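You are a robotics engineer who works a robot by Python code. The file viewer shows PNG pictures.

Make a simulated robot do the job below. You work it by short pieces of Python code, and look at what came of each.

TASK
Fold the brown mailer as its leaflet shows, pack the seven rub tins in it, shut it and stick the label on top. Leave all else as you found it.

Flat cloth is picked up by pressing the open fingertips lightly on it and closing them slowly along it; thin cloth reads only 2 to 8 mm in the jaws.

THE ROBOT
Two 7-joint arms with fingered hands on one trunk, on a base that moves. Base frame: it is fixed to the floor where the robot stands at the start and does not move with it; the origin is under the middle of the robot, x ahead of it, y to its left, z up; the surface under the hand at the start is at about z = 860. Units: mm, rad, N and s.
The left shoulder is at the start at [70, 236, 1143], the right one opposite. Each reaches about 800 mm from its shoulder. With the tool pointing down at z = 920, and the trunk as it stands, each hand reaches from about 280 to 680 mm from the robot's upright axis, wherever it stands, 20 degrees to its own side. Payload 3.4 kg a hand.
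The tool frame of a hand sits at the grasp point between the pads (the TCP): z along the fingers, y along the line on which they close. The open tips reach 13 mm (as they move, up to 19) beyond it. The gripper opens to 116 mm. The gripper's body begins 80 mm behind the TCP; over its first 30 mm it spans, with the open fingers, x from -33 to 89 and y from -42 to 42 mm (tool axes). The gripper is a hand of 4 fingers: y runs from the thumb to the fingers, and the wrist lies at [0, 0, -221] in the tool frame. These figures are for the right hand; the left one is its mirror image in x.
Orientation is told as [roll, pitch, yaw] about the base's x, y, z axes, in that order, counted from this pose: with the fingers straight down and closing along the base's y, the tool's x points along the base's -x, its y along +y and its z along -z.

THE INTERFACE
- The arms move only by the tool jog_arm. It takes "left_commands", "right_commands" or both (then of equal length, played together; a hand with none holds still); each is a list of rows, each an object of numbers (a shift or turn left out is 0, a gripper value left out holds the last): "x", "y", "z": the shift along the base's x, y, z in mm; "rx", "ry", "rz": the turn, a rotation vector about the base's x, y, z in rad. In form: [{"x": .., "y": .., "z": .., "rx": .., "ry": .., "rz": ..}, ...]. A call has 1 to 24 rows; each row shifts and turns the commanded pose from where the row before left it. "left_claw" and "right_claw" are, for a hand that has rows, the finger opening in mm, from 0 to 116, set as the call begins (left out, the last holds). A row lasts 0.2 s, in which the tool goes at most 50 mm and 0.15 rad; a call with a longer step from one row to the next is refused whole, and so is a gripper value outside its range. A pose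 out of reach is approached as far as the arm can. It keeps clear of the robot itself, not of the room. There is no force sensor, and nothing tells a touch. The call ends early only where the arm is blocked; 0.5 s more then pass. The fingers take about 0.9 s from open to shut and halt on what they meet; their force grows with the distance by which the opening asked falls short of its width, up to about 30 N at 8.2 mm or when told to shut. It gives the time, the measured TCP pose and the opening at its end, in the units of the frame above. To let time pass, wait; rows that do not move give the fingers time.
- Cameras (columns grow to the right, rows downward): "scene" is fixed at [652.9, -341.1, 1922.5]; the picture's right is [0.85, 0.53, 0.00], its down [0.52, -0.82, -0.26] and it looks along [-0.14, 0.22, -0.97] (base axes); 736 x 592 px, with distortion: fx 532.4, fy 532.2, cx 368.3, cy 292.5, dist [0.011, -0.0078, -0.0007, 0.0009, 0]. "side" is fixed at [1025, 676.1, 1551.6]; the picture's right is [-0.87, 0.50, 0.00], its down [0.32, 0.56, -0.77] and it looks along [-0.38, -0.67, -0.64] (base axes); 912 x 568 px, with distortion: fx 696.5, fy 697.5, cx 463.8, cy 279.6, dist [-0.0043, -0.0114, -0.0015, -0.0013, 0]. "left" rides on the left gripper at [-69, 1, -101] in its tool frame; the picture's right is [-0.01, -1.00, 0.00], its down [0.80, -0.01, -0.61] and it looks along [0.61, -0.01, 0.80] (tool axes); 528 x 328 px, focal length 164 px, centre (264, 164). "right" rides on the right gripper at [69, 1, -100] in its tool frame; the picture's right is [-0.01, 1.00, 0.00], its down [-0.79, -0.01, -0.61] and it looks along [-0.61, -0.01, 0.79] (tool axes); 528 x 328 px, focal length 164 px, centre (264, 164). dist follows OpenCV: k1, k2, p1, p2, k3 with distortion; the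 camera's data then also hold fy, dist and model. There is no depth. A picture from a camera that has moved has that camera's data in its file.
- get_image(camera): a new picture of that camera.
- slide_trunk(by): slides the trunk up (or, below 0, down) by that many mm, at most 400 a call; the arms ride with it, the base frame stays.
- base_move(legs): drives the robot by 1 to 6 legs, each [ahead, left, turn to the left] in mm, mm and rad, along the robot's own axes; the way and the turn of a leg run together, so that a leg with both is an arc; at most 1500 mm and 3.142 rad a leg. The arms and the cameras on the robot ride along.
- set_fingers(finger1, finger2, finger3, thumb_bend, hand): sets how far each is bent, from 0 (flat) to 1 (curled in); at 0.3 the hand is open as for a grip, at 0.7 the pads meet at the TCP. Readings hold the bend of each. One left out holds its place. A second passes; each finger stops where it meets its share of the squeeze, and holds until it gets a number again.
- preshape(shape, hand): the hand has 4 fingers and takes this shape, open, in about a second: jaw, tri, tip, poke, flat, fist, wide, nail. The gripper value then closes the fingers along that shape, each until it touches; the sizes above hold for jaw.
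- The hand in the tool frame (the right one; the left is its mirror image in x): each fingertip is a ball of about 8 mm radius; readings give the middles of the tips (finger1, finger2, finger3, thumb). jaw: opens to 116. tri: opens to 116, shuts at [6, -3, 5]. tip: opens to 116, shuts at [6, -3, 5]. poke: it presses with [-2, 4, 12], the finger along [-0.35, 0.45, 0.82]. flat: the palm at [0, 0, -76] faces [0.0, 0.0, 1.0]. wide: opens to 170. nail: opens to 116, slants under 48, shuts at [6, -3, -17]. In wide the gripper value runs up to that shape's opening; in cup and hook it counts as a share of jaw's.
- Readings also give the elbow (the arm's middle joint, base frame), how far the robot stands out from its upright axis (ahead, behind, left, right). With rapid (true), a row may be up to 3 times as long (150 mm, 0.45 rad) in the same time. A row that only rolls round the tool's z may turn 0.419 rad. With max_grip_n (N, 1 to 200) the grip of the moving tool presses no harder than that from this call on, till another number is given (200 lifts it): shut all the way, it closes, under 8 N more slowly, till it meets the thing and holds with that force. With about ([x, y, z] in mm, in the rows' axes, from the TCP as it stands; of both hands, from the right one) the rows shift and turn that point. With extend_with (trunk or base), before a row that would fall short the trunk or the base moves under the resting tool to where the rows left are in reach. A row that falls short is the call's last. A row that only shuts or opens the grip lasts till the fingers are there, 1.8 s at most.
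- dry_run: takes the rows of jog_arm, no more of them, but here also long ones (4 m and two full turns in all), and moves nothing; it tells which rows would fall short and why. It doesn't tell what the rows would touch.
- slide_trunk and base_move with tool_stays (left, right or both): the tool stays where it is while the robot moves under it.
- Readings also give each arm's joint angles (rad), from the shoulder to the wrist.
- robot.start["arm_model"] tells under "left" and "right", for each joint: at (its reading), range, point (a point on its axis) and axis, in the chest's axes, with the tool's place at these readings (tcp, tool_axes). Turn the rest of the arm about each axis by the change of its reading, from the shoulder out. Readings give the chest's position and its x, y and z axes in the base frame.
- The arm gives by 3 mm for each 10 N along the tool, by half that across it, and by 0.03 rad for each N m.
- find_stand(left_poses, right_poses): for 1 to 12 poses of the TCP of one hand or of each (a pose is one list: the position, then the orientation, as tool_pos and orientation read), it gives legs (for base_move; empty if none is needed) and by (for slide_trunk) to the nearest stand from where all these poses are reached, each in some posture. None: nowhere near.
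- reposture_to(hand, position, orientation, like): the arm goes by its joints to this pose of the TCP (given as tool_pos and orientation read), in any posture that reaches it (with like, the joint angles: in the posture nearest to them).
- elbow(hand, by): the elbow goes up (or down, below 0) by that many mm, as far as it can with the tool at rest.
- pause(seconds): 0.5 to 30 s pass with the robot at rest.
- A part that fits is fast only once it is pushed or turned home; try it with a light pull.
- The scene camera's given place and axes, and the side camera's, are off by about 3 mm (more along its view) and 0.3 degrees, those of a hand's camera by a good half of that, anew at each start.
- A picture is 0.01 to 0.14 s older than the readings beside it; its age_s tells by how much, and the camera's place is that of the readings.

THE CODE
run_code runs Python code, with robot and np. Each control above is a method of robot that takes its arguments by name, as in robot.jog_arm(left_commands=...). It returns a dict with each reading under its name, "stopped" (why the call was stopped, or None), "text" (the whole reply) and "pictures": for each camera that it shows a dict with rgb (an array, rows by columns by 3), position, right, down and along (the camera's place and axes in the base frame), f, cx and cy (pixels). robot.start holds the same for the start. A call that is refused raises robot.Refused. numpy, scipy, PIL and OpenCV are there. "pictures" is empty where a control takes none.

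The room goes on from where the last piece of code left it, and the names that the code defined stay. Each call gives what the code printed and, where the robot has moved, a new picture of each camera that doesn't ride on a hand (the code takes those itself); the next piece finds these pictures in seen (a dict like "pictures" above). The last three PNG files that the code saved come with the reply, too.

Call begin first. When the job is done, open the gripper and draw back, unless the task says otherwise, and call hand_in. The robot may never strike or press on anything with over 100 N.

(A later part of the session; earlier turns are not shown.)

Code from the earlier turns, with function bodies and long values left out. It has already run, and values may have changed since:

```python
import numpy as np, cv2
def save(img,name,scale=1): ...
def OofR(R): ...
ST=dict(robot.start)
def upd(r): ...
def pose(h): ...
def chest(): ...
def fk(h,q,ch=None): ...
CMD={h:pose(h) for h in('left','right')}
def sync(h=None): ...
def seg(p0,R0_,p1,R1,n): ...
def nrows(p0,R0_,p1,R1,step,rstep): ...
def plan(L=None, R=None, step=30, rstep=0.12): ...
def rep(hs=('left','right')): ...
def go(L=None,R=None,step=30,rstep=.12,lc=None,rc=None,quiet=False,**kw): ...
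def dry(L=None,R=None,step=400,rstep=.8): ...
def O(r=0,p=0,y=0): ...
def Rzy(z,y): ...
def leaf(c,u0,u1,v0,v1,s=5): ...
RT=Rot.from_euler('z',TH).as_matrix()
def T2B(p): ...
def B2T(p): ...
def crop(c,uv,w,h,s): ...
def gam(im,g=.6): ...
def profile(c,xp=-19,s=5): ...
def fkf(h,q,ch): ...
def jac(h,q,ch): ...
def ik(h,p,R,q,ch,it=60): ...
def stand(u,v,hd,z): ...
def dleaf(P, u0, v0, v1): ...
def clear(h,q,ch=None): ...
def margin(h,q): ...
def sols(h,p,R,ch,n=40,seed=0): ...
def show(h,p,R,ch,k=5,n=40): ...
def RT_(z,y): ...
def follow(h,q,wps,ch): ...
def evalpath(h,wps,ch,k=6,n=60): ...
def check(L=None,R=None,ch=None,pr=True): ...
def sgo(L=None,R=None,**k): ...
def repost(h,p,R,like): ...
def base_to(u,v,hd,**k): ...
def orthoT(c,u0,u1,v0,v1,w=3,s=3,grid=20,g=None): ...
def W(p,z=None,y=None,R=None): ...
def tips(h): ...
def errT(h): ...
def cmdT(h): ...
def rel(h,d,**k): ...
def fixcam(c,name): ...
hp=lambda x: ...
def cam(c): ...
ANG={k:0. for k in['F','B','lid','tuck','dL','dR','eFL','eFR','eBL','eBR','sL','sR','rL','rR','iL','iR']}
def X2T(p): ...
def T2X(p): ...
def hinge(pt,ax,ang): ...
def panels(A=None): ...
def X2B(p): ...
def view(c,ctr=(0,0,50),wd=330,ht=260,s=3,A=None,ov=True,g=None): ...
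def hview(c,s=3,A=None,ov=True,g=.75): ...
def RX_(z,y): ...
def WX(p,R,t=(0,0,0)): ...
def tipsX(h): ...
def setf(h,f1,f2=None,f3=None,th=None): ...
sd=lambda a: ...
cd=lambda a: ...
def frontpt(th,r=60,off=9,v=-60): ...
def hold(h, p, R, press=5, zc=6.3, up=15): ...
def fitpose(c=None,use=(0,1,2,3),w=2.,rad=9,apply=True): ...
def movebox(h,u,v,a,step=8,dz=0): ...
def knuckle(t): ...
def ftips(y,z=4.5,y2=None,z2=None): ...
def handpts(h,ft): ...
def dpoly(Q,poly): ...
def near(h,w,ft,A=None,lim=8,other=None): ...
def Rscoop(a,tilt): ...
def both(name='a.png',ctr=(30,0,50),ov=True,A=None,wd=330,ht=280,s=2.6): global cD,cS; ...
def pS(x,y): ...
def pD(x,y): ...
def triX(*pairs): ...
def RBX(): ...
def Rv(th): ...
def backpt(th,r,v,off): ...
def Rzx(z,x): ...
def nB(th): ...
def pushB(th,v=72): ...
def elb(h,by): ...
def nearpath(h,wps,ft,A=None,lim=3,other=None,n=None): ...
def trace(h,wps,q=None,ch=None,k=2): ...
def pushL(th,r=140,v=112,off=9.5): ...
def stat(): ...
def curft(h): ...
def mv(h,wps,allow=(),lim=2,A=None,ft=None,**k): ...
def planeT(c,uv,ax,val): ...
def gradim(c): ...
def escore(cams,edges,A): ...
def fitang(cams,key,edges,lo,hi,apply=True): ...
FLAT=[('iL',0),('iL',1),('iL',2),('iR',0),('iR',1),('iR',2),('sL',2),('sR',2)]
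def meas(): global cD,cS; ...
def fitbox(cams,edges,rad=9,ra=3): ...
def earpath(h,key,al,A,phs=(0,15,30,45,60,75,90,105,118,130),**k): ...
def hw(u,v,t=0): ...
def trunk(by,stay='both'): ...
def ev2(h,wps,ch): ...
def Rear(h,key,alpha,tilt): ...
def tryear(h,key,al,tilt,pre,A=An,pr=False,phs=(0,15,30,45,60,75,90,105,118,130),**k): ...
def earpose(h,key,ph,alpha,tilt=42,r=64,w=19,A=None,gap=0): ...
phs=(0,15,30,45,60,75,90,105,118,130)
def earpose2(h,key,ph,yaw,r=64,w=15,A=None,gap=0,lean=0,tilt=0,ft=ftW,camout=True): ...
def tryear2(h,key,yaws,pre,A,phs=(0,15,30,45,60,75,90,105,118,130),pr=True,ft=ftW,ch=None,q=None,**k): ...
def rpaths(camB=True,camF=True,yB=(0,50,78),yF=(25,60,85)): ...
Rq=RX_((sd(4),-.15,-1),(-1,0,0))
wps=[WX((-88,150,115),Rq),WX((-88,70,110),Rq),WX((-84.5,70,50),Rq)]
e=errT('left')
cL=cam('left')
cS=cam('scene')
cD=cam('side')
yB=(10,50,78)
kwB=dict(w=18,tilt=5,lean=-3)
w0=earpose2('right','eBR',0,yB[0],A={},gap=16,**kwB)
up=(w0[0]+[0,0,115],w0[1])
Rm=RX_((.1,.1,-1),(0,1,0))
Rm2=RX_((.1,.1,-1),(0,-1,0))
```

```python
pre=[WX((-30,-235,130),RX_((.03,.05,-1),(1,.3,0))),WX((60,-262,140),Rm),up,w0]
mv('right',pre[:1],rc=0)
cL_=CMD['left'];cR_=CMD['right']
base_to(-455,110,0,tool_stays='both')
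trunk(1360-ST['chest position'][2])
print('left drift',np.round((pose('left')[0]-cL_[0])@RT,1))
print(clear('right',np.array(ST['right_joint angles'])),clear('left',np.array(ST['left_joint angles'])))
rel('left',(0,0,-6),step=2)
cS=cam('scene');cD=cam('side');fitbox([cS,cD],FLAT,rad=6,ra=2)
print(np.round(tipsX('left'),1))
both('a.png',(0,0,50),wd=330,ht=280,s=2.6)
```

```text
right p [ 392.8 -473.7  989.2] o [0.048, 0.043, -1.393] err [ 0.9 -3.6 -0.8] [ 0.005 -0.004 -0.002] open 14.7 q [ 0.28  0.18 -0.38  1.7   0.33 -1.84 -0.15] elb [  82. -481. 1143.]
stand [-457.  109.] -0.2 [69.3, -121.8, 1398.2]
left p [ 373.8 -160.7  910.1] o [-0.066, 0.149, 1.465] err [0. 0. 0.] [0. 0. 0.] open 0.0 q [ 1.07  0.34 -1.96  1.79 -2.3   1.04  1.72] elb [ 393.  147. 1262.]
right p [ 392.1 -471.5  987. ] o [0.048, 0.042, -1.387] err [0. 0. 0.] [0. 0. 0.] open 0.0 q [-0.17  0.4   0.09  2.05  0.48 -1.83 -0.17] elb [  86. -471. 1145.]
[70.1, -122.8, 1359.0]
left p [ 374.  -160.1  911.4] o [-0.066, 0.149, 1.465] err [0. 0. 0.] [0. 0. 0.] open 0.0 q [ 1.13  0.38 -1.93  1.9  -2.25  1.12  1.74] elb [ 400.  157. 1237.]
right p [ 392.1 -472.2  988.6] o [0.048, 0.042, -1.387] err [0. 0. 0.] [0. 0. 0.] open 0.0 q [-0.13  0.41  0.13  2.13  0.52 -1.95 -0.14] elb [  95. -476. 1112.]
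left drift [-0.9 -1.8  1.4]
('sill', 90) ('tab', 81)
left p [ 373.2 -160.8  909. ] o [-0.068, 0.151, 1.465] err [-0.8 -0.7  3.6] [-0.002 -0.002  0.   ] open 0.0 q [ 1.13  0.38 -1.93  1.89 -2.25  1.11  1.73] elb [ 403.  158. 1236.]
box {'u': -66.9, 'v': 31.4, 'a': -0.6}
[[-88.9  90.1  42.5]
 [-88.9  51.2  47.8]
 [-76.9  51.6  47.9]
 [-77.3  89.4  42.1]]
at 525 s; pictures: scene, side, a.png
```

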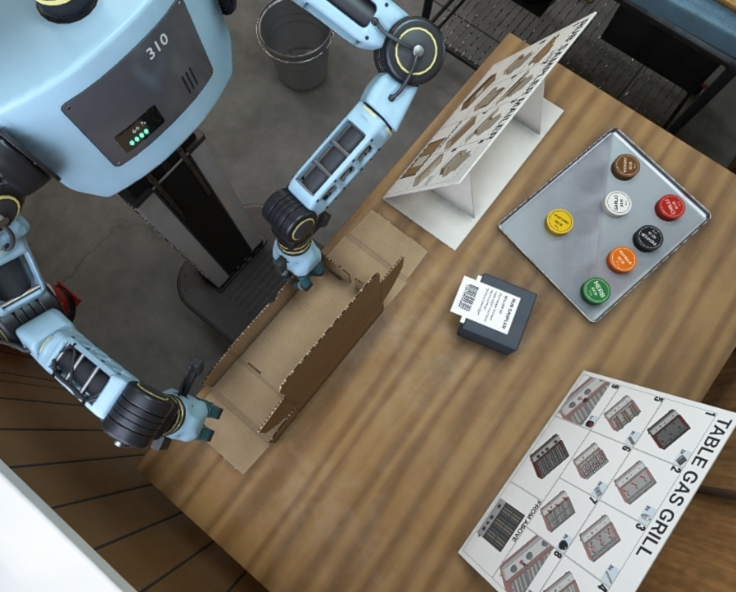

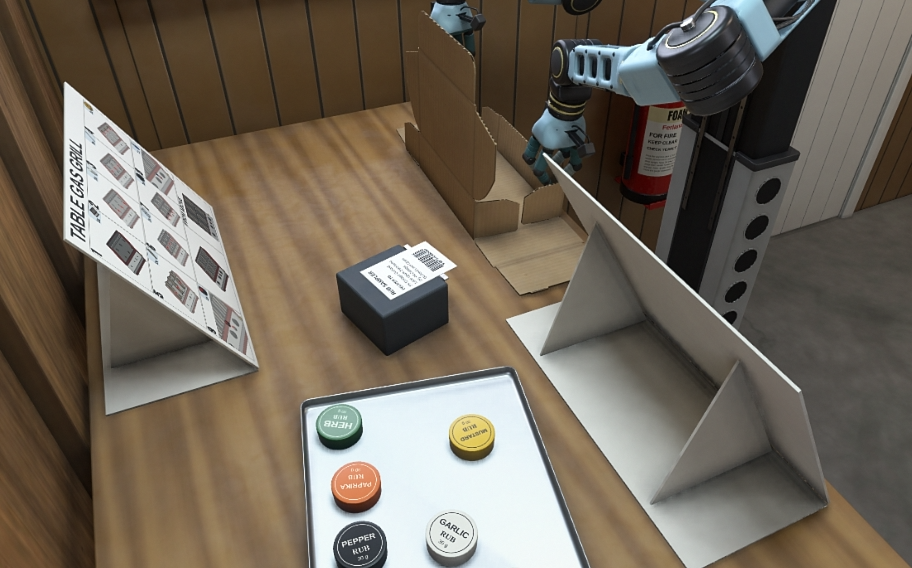

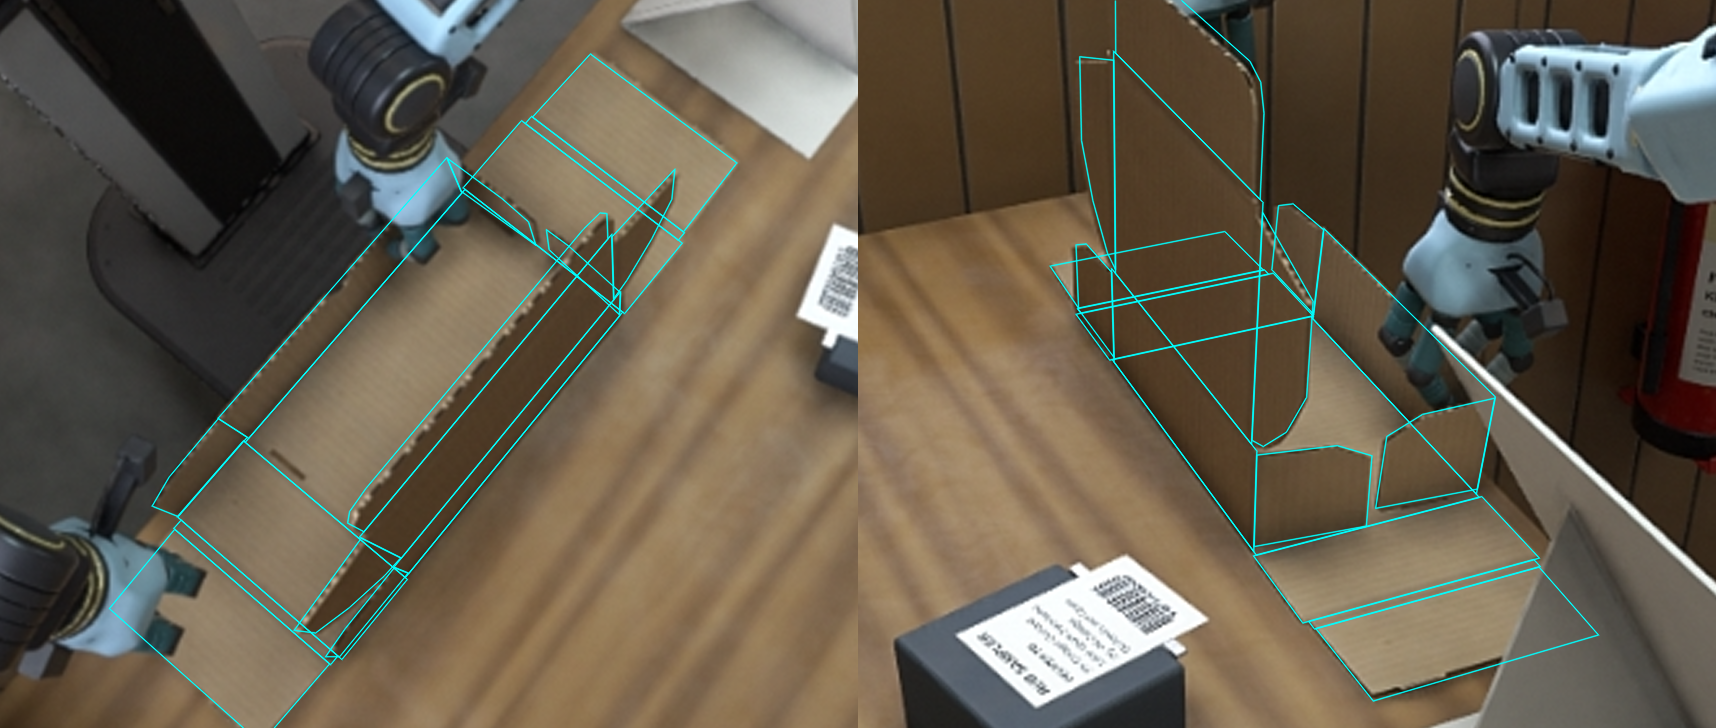

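```python
ANG.update(B=90.5,lid=0.5)
yB=(10,50,78);kwB=dict(w=18,tilt=6,lean=-2)
w0=earpose2('right','eBR',0,yB[0],A={},gap=16,**kwB);up=(w0[0]+[0,0,115],w0[1])
pre=[WX((60,-255,135),Rm),up,w0]
EB=tryear2('right','eBR',yB,pre,{'B':91.5},**kwB)
mv('right',pre[:1]);print(clear('right',np.array(ST['right_joint angles'])))
mv('right',pre[1:2]);print(clear('right',np.array(ST['right_joint angles'])))
print(setf('right',.12))
mv('right',pre[2:],step=20);print(clear('right',np.array(ST['right_joint angles'])))
print(np.round(tipsX('right'),1),errT('right'))
sgo(R=EB[:5],step=8);print(np.round(tipsX('right'),1),clear('right',np.array(ST['right_joint angles'])))
both('a.png',(40,-110,50),A={'eBR':60},wd=240,ht=200,s=3.5)
```

```text
0 [ 167. -224.   15.] ['eBR-tip1 -0', 'eBR-dist1 4', 'iR-tip0 5', 'table-tip0 7']
15 [ 143. -237.   15.] ['eBR-tip1 -0', 'eBR-dist1 4', 'iR-tip0 4', 'table-tip0 7']
30 [ 118. -244.   15.] ['eBR-tip1 -0', 'eBR-dist1 4', 'rR-tip0 5', 'iR-tip0 4', 'table-tip0 7']
45 [  93. -245.   15.] ['eBR-tip1 -0', 'eBR-dist1 4', 'sR-tip0 4', 'rR-tip0 4', 'iR-tip0 5', 'table-tip0 7']
60 [  69. -241.   15.] ['eBR-tip1 -0', 'eBR-dist1 4', 'sR-tip0 4', 'table-tip0 7']
75 [  52. -230.   15.] ['eBR-tip1 -0', 'eBR-dist1 4', 'sR-tip0 4', 'table-tip0 7']
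90 [  39. -217.   15.] ['eBR-tip1 -0', 'eBR-dist1 4', 'sR-tip0 4', 'table-tip0 7']
105 [  30. -202.   15.] ['floor-tip0 4', 'eBR-tip1 -0', 'eBR-dist1 4', 'sR-tip0 4', 'table-tip0 7']
118 [  26. -189.   15.] ['floor-tip0 4', 'eBR-tip1 -0', 'eBR-dist1 3', 'table-tip0 7']
130 [  25. -177.   15.] ['floor-tip0 4', 'eBR-tip1 -0', 'eBR-dist1 3', 'table-tip0 7']
(10, 50, 78) True 0.06 ('sill', 26) minq6 1.24 [ 0.08  0.58 -0.44  1.74  0.49 -1.45 -1.31]
right p [ 478.3 -500.4  994.4] o [0.096, -0.096, -0.111] err [ 0.7  0.9 -0.6] [-0.003  0.004  0.   ] open 0.0 q [ 0.2   0.83 -0.24  1.81  0.92 -1.63 -1.22] elb [ 154. -566. 1180.]
('sill', 4)
right p [ 603.3 -482.6  991.1] o [-0.033, -0.105, 1.284] err [-0.6  1.6  0.7] [ 0.002  0.002 -0.   ] open 0.0 q [ 0.82  0.59 -0.69  1.13  0.94 -1.55 -2.72] elb [ 284. -521. 1213.]
('sill', 68)
[[ 19.   81.9  -3.6]
 [-19.   80.3  -1.4]
 [-19.4 -79.9  -3.1]
 [ 18.5 -83.1  -3.6]]
right p [ 603.  -481.9  875.3] o [-0.031, -0.103, 1.282] err [-0.9  2.3 -0.1] [ 0.     0.004 -0.002] open 149.6 q [ 0.8   0.41 -0.74  0.7   0.89 -1.24 -2.89] elb [ 301. -477. 1197.]
('tab', 48)
[[  99.  -226.5   15.1]
 [ 104.7 -188.9   18.9]
 [ 267.1 -217.5   23.9]
 [ 260.7 -254.4   19.5]] [-1.10221291  2.19229741 -0.10818919]
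right p [ 486.4 -488.3  875.5] o [-0.039, -0.105, 0.586] err [-1.3  0.5  0.1] [-0.003 -0.003 -0.001] open 149.6 q [ 0.27  0.76 -0.56  1.53  0.79 -1.3  -1.9 ] elb [ 171. -550. 1162.]
[[  -0.  -191.6   14.6]
 [  27.7 -166.1   18.3]
 [ 134.6 -292.5   24.8]
 [ 106.1 -316.8   20.4]] ('sill', 24)
at 539 s; pictures: scene, side, a.png
```

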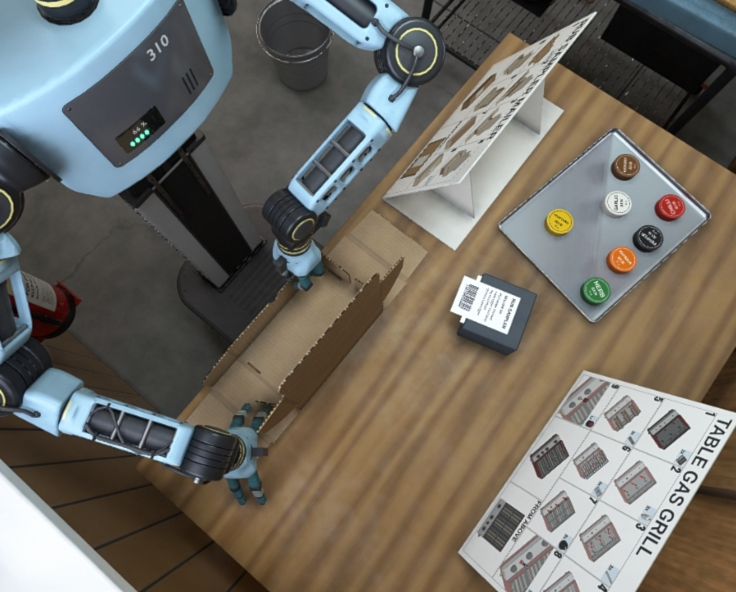

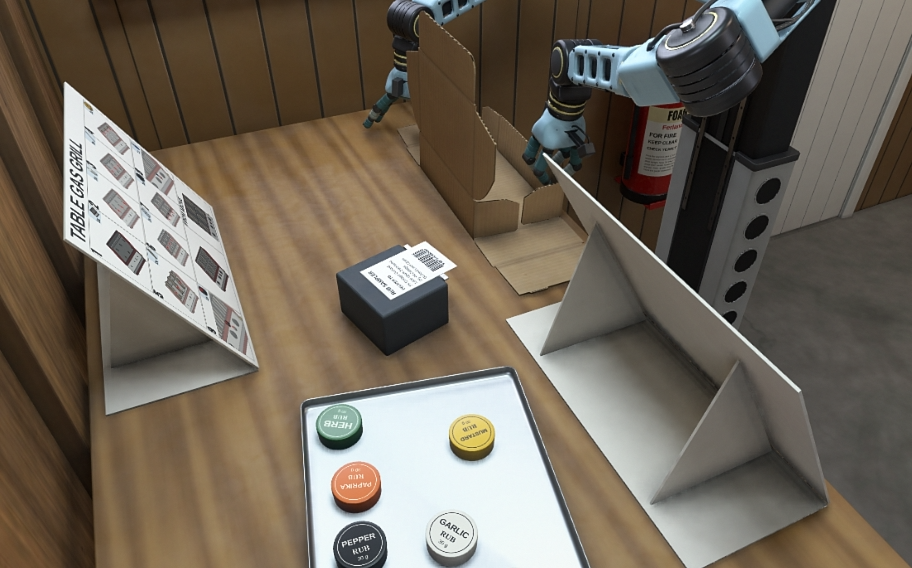

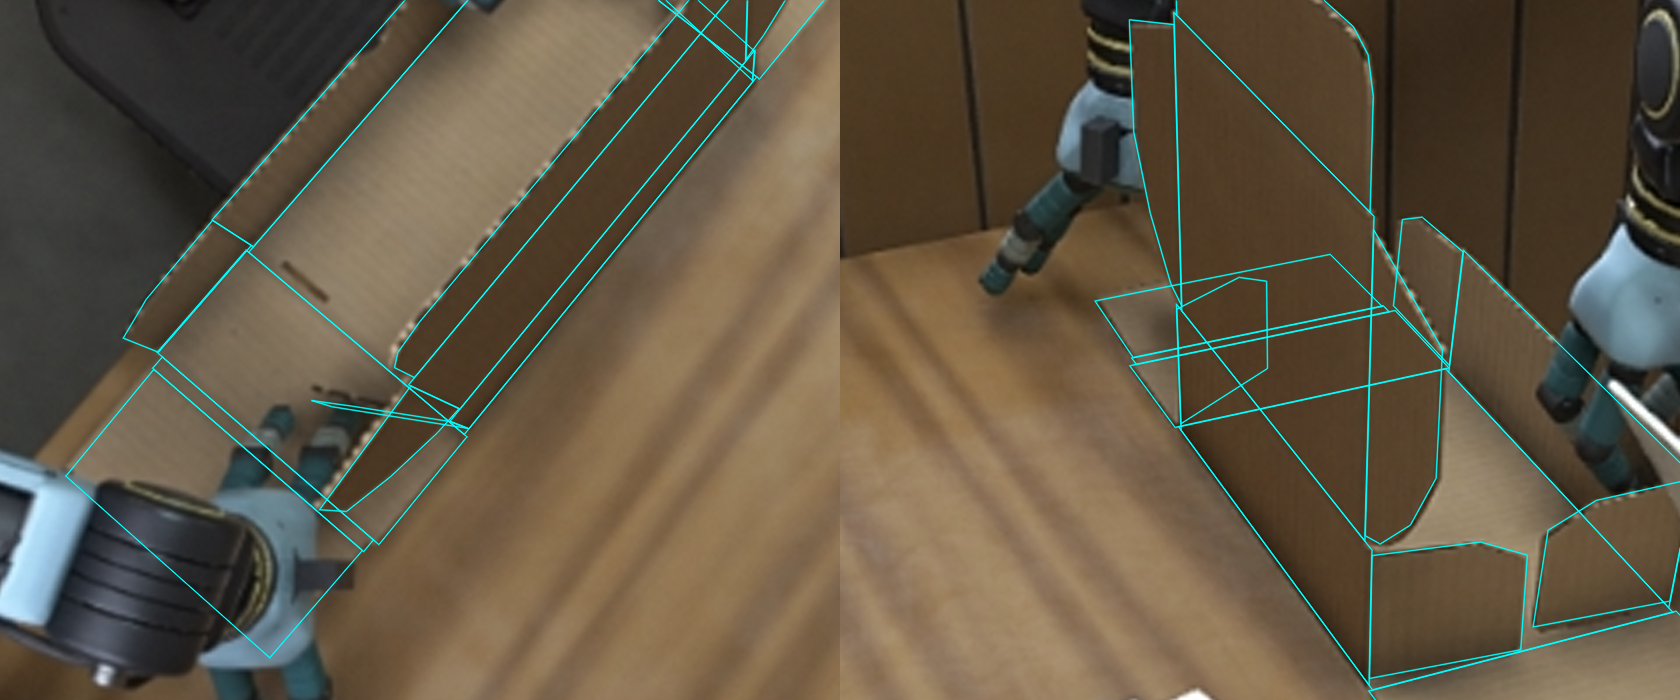

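```python
sgo(R=EB[5:],step=8);print(np.round(tipsX('right'),1),clear('right',np.array(ST['right_joint angles'])))
wb=earpose2('right','eBR',78,64,A={},gap=8,**kwB)
sgo(R=EB[8:5:-1]+[wb],step=12);print(clear('right',np.array(ST['right_joint angles'])))
ANG.update(eBR=86)
elb('right',-25)
both('a.png',(40,-110,50),wd=240,ht=200,s=3.5)
ftR2=[[19,10,4.5],[-19,82,-3.5],[-19,-10,4.5],[19,-10,4.5]]
kwF=dict(w=28,tilt=3,lean=0,r=60,ft=ftR2,camout=False)
yF=(25,60,85)
w0=earpose2('right','eFR',0,yF[0],A={},gap=18,**kwF);up=(w0[0]+[0,0,80],w0[1])
pre=[(CMD['right'][0]+RBX()@np.array([-25,-10,90]),CMD['right'][1]),up,w0]
EF=tryear2('right','eFR',yF,pre,{},**kwF)
trace('right',pre+EF,k=4)
```

```text
right p [ 451.3 -417.5  875. ] o [-0.035, -0.104, 0.098] err [-0.5  2.4 -0.4] [0. 0. 0.] open 149.6 q [ 0.12  0.64 -0.53  1.75  0.54 -1.43 -1.23] elb [ 146. -520. 1135.]
[[ -12.   -99.5   14.4]
 [  25.6  -90.4   18.9]
 [  59.7 -251.8   24. ]
 [  23.1 -259.9   19.6]] ('tab', 48)
right p [ 459.9 -481.2  876.3] o [-0.029, -0.099, 0.341] err [-1.   1.7  0.9] [ 0.004  0.007 -0.001] open 149.6 q [ 0.15  0.78 -0.5   1.65  0.73 -1.32 -1.6 ] elb [ 147. -550. 1159.]
('sill', 19)
right elbowT [-346. -288.  281.] [ 0.08  0.67 -0.35  1.66  0.63 -1.4  -1.69] ('sill', 41)
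0 [-175. -204.   25.] ['eFR-tip1 -0', 'eFR-dist1 3']
15 [-155. -217.   25.] ['eFR-tip1 -0', 'eFR-dist1 3']
30 [-134. -226.   25.] ['eFR-tip1 -0', 'eFR-dist1 3']
45 [-112. -229.   25.] ['eFR-tip1 -0', 'eFR-dist1 4']
60 [ -92. -227.   25.] ['eFR-tip1 -0', 'eFR-dist1 4']
75 [ -77. -218.   25.] ['eFR-tip1 -0', 'eFR-dist1 4']
90 [ -66. -207.   25.] ['eFR-tip1 -0', 'eFR-dist1 4']
105 [ -59. -194.   25.] ['eFR-tip1 -0', 'eFR-dist1 4']
118 [ -56. -184.   25.] ['eFR-tip1 -0', 'eFR-dist1 4']
130 [ -56. -174.   25.] ['F-prox0 7', 'eFR-tip1 -0', 'eFR-dist1 4', 'eFR-prox0 5']
(25, 60, 85) False 0.02 ('sill', 7) minq6 1.45 [-0.12  0.6  -0.35  1.94  0.54 -1.63 -0.99]
    [ 0.05  0.71 -0.31  1.74  0.66 -1.45 -1.67] True ('sill', 31) [-352. -296.  288.]
    [-0.07  0.81 -0.15  2.01  0.76 -1.61 -1.51] True ('sill', 8) [-375. -319.  306.]
    [-0.27  0.74 -0.03  2.18  0.68 -1.68 -1.11] True ('sill', 19) [-417. -308.  296.]
    [-0.47  0.61  0.08  2.33  0.59 -1.75 -0.76] True ('sill', 43) [-465. -284.  288.]
    [-0.66  0.45  0.17  2.46  0.49 -1.78 -0.47] True ('sill', 79) [-518. -248.  289.]
    [-0.83  0.37  0.18  2.49  0.43 -1.67 -0.23] True ('sill', 99) [-558. -228.  308.]
    [-0.73  0.36  0.08  2.26  0.37 -1.53 -0.26] True ('tab', 81) [-538. -223.  290.]
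    [-0.56  0.51  0.04  2.14  0.5  -1.56 -0.5 ] True ('tab', 62) [-493. -258.  282.]
    [-0.37  0.6  -0.07  2.02  0.56 -1.59 -0.73] True ('sill', 49) [-444. -278.  277.]
    [-0.14  0.6  -0.31  1.94  0.55 -1.63 -0.95] True ('sill', 54) [-394. -273.  268.]
    [-0.12  0.6  -0.35  1.94  0.54 -1.63 -0.99] True ('sill', 55) [-390. -272.  267.]
at 547 s; pictures: scene, side, a.png
```

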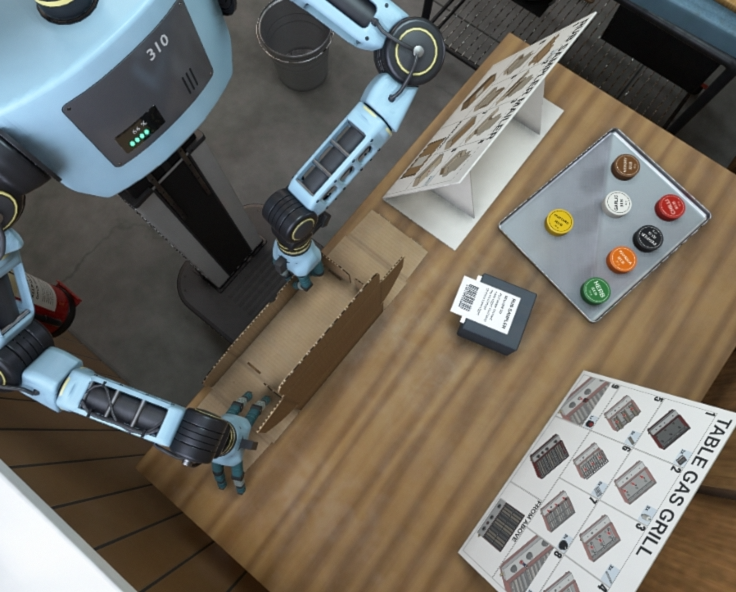

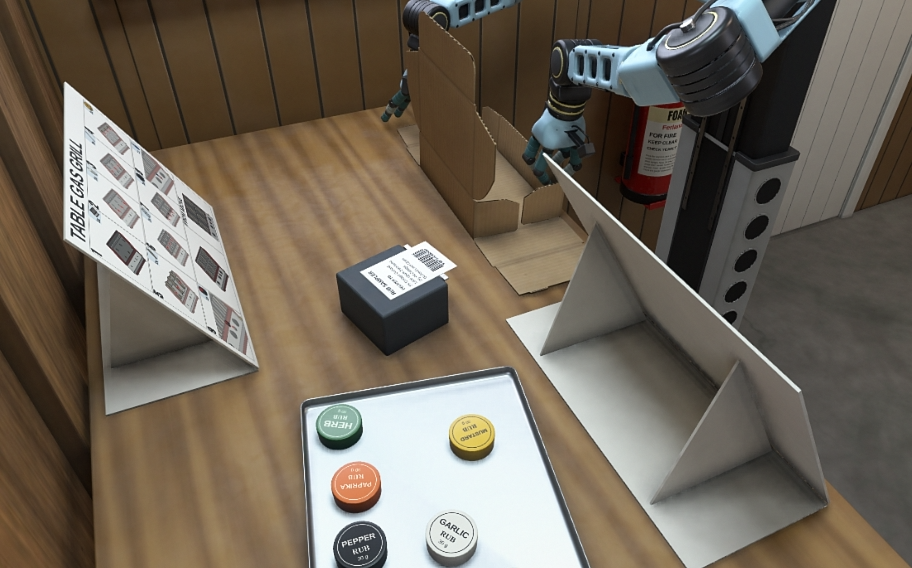

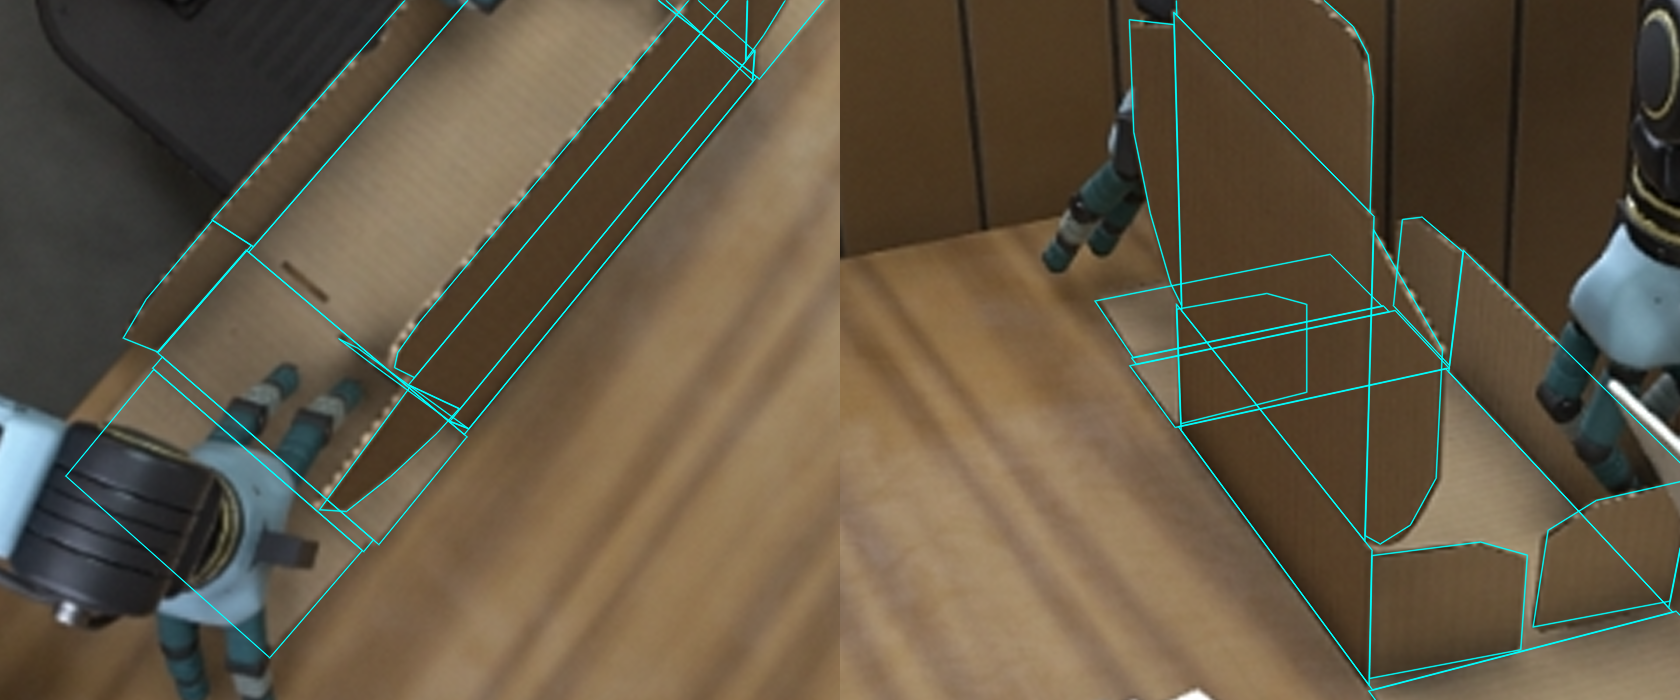

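```python
for s in [(-490,140,-3,1360),(-490,140,-8,1360),(-480,150,-8,1360)]:
    ch=stand(*s);print(s,ev2('right',pre+EF,ch),ev2('left',[CMD['left']],ch))
cL_=CMD['left'];cR_=CMD['right']
base_to(-488,142,-0.2,tool_stays='both')
print('left drift',np.round((pose('left')[0]-cL_[0])@RT,1))
CMD['left']=(pose('left')[0],cL_[1])
rel('left',(0,0,-3.5),step=2)
cS=cam('scene');cD=cam('side');fitbox([cS,cD],FLAT,rad=4,ra=1.2)
w0=earpose2('right','eFR',0,yF[0],A={},gap=18,**kwF);up=(w0[0]+[0,0,75],w0[1])
pre=[(CMD['right'][0]+RBX()@np.array([-25,0,88]),CMD['right'][1]),up,w0]
EF=tryear2('right','eFR',yF,pre,{},pr=False,**kwF)
```

```text
(-490, 140, -3, 1360) (True, 0.11, ('sill', 46), array([ 0.04,  0.54, -0.34,  1.76,  0.54, -1.65, -1.13])) (True, 0.68, ('tab', 76), array([ 1.13,  0.31, -1.89,  1.74, -2.18,  1.09,  1.68]))
(-490, 140, -8, 1360) (True, 0.11, ('tab', 47), array([ 0.14,  0.45, -0.42,  1.68,  0.49, -1.67, -1.18])) (True, 0.65, ('tab', 76), array([ 1.13,  0.42, -1.89,  1.82, -2.21,  1.09,  1.75]))
(-480, 150, -8, 1360) (True, 0.13, ('tab', 48), array([ 0.11,  0.49, -0.4 ,  1.72,  0.51, -1.66, -1.19])) (True, 0.63, ('tab', 76), array([ 1.12,  0.38, -1.89,  1.82, -2.23,  1.11,  1.79]))
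stand [-488.  141.] -0.1 [41.2, -87.6, 1359.4]
left p [ 373.3 -161.1  908.7] o [-0.066, 0.151, 1.467] err [0. 0. 0.] [0. 0. 0.] open 0.0 q [ 1.13  0.26 -1.87  1.72 -2.16  1.11  1.65] elb [ 378.  159. 1234.]
right p [ 462.4 -481.4  876.2] o [-0.034, -0.103, 0.343] err [0. 0. 0.] [0. 0. 0.] open 149.5 q [ 0.2   0.66 -0.35  1.48  0.68 -1.37 -1.81] elb [ 134. -497. 1146.]
left drift [-0.6 -1.1  3.3]
left p [ 373.5 -161.1  908.8] o [-0.066, 0.151, 1.467] err [0.2 0.  3.6] [-0.002  0.     0.002] open 0.0 q [ 1.13  0.26 -1.87  1.72 -2.17  1.11  1.65] elb [ 378.  159. 1234.]
box {'u': -67.9, 'v': 33.0, 'a': -1.0}
(25, 60, 85) True 0.08 ('sill', 42) minq6 1.42 [-0.05  0.59 -0.28  1.83  0.57 -1.63 -1.09]
at 549 s; pictures: scene, side
```

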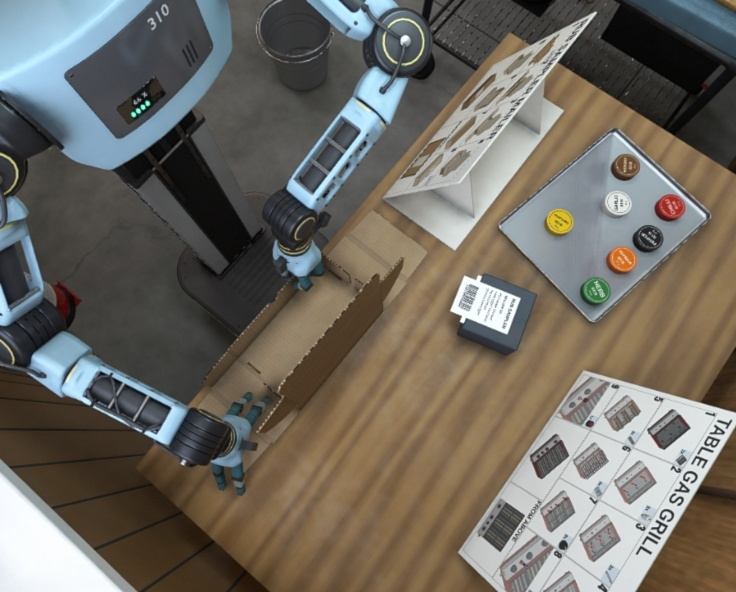

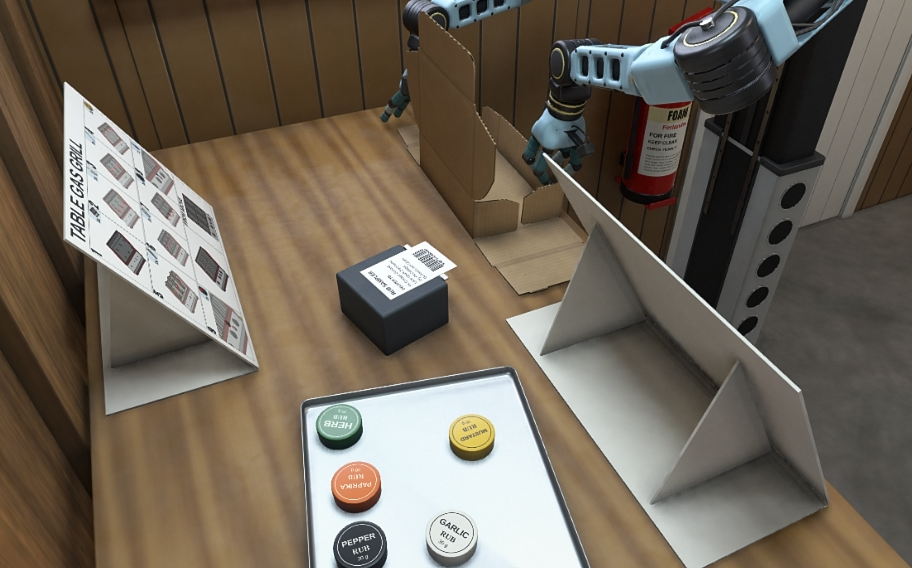

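```python
mv('right',pre[:1]);print(clear('right',np.array(ST['right_joint angles'])))
print(setf('right',.68,.12,.68,.68))
mv('right',pre[1:],step=25);print(clear('right',np.array(ST['right_joint angles'])))
print(np.round(tipsX('right'),1))
sgo(R=EF,step=8);print(np.round(tipsX('right'),1),clear('right',np.array(ST['right_joint angles'])))
both('b.png',(-20,-110,50),A={'eFR':130},wd=240,ht=200,s=3.5)
wb=earpose2('right','eFR',75,65,A={},gap=8,**kwF)
sgo(R=EF[8:5:-1]+[wb],step=12)
ANG.update(eFR=88)
both('a.png',(-20,-110,50),wd=240,ht=200,s=3.5)
```

```text
right p [ 435.4 -479.2  964.4] o [-0.037, -0.105, 0.343] err [-2.2 -0.8  0.2] [-0.002 -0.003 -0.   ] open 149.5 q [ 0.1   0.82 -0.22  1.82  0.8  -1.57 -1.69] elb [ 111. -529. 1171.]
('sill', 38)
[[ 19.6  14.    7.3]
 [-18.9  83.3  -4.1]
 [-18.9 -14.8   6.6]
 [ 18.8 -12.1   5.1]]
right p [ 229.1 -419.1  885.5] o [-0.001, 0.054, -1.255] err [-1.3 -0.4  0. ] [0.001 0.001 0.002] open 6.6 q [-0.7   0.32  0.18  2.21  0.41 -1.56 -0.37] elb [ -70. -402. 1144.]
('tab', 96)
[[-192.  -182.9   22.5]
 [-110.4 -186.8   28.5]
 [-196.3 -227.1   19.5]
 [-212.9 -192.8   21.4]]
right p [ 368.1 -407.4  883.3] o [-0.001, 0.057, -0.209] err [-1.2 -2.  -2.2] [0.    0.005 0.   ] open 6.6 q [-0.05  0.59 -0.28  1.83  0.57 -1.64 -1.09] elb [  85. -474. 1128.]
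[[ -75.4 -163.7   20.4]
 [ -31.2 -100.7   22.8]
 [ -39.4 -189.5   17.2]
 [ -77.4 -186.7   19.3]] ('tab', 59)
right p [ 340.1 -453.4  884.5] o [0.006, 0.054, -0.555] err [ 0.1  0.3 -1. ] [ 0.006 -0.002  0.003] open 6.6 q [-0.22  0.6  -0.06  1.87  0.6  -1.61 -0.91] elb [  45. -477. 1130.]
at 565 s; pictures: scene, side, b.png, a.png
```

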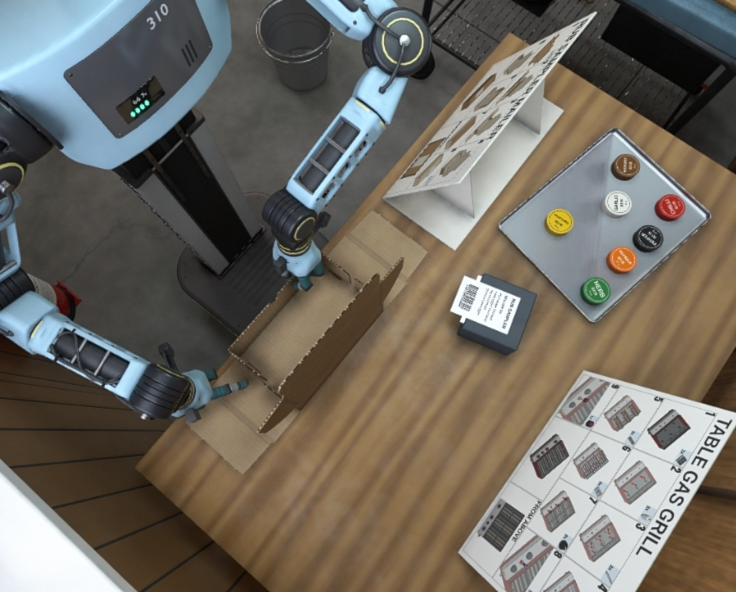

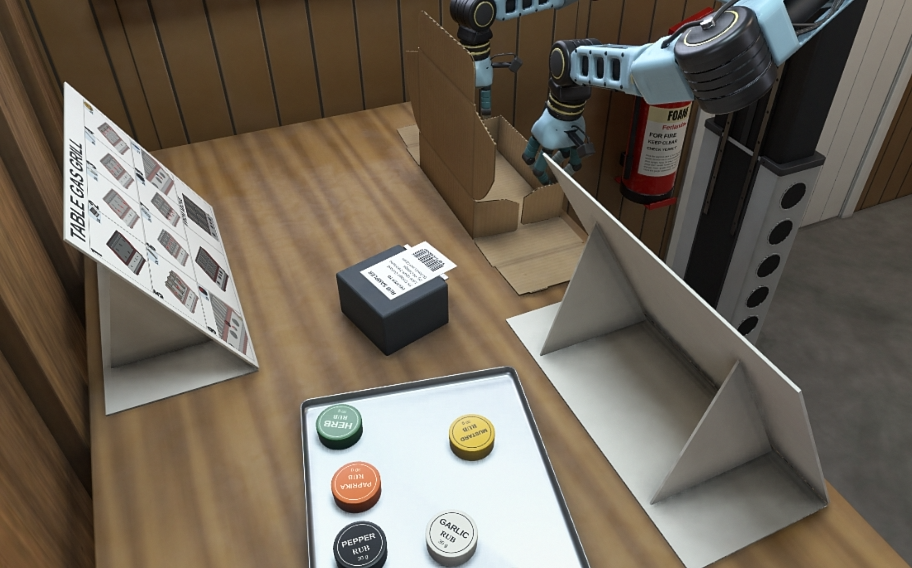

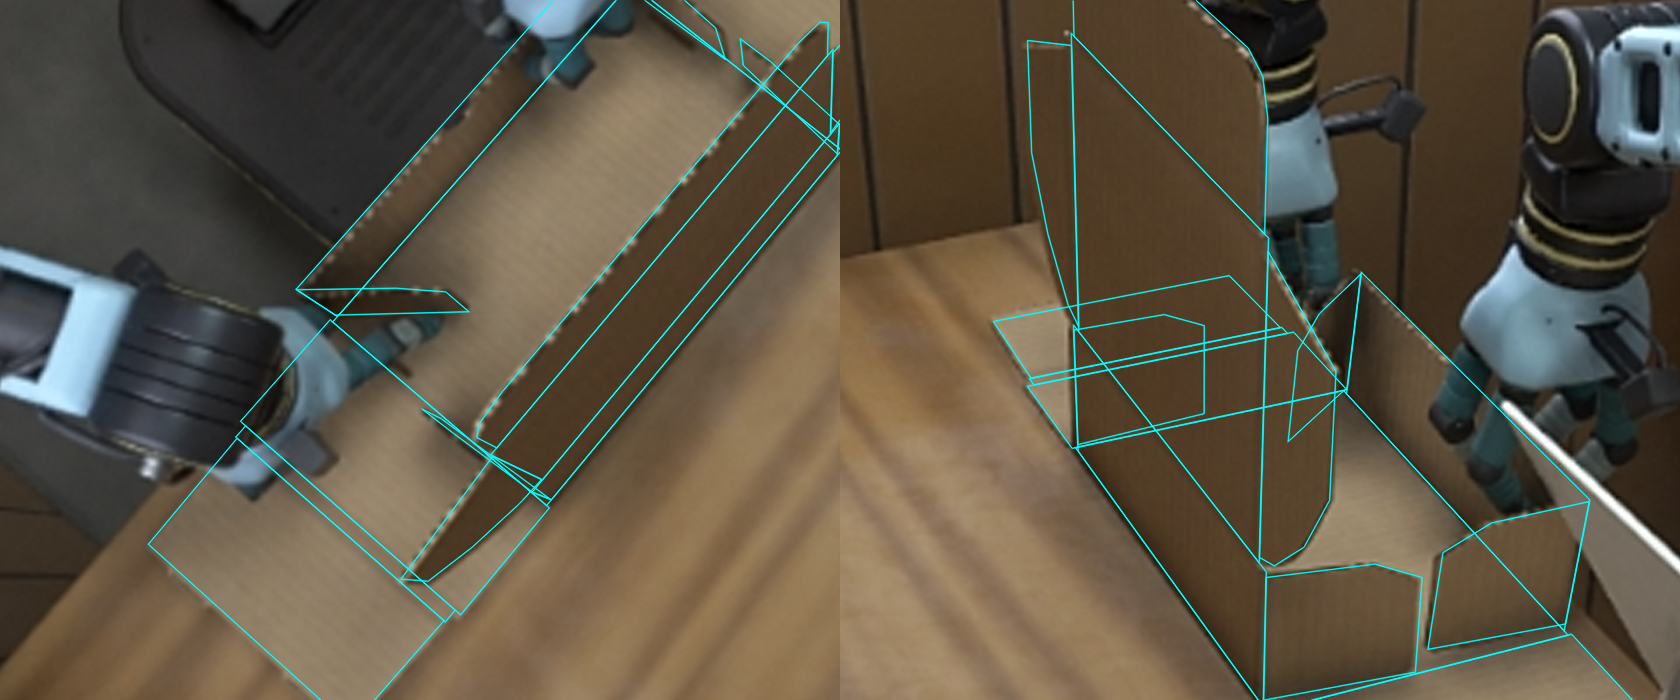

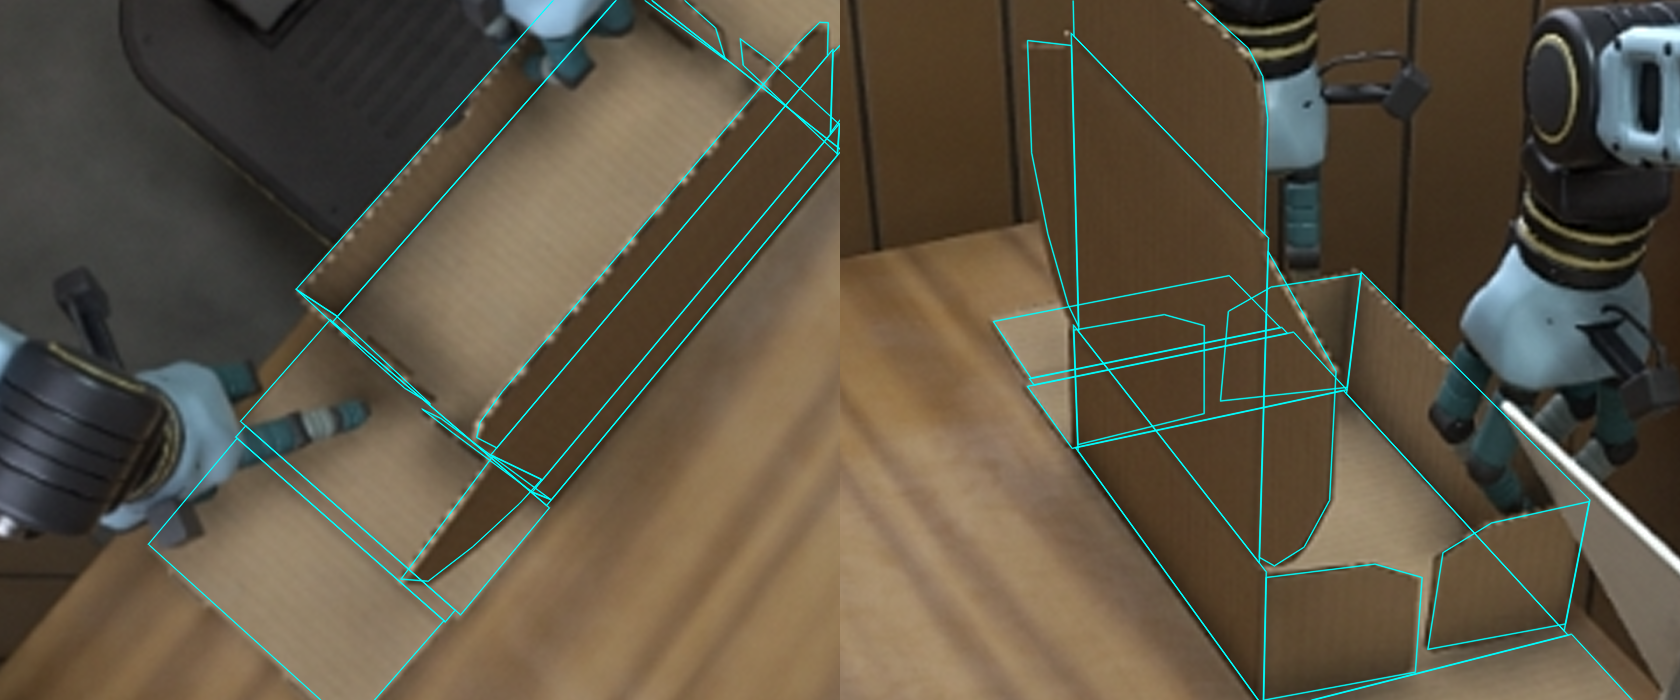

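```python
ANG.update(eFR=85)
t2=np.array([-19,82,-3.5])
Rl=RX_((.12,.05,-1),(1,0,0))
wps=[(CMD['right'][0]+[0,0,85],CMD['right'][1]),WX((40,-130,150),Rl,t2),WX((62,-110,155),Rl,t2)]
push=[WX((122,-110,150),Rl,t2)]
trace('right',wps+push,k=4)
mv('right',wps)
sgo(R=push,step=10);print(clear('right',np.array(ST['right_joint angles'])))
sgo(R=[WX((60,-110,152),Rl,t2)],step=12)
cS=cam('scene');cD=cam('side');ANG.update(B=83,lid=0)
print(fitang([cS,cD],'lid',[('tuck',i) for i in range(7)]+[('dL',4),('dL',3)],-10,10))
both('a.png',(0,0,50),wd=330,ht=280,s=2.6)
```

```text
[-0.22  0.61 -0.03  1.93  0.62 -1.67 -0.89] True ('sill', 78) [-443. -249.  275.]
    [-0.18  0.61  0.04  2.09  0.68 -1.87 -0.74] True ('sill', 76) [-433. -251.  275.]
    [-0.13  0.46  0.01  2.14  0.55 -1.92 -0.38] True ('sill', 113) [-424. -214.  253.]
    [-0.09  0.3  -0.04  2.17  0.38 -1.96 -0.02] True ('sill', 157) [-416. -172.  237.]
    [-0.01  0.16 -0.13  2.15  0.21 -1.98  0.26] True ('tab', 172) [-396. -134.  229.]
    [ 0.23  0.12 -0.16  1.85  0.2  -1.93  0.24] True ('tab', 169) [-332. -122.  241.]
    [ 0.23  0.12 -0.16  1.85  0.2  -1.93  0.24] True ('tab', 169) [-332. -122.  241.]
right p [ 415.4 -325.7 1001.6] o [0.114, 0.05, -1.691] err [-1.2  1.1 -1.1] [0.001 0.005 0.002] open 6.6 q [ 0.08  0.37 -0.28  2.12  0.42 -1.93  0.49] elb [ 120. -423. 1104.]
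right p [ 475.6 -331.7  995.7] o [0.115, 0.051, -1.69] err [-0.6  2.4 -2. ] [0.002 0.004 0.003] open 6.6 q [ 0.27  0.32 -0.31  1.87  0.42 -1.88  0.43] elb [ 170. -417. 1115.]
('sill', 156)
right p [ 413.5 -326.   997.5] o [0.116, 0.052, -1.689] err [-1.2  0.5 -2.2] [0.002 0.003 0.004] open 6.6 q [ 0.07  0.38 -0.28  2.12  0.42 -1.92  0.49] elb [ 121. -426. 1104.]
(-1.0, 3.57)
at 572 s; pictures: scene, side, a.png
```

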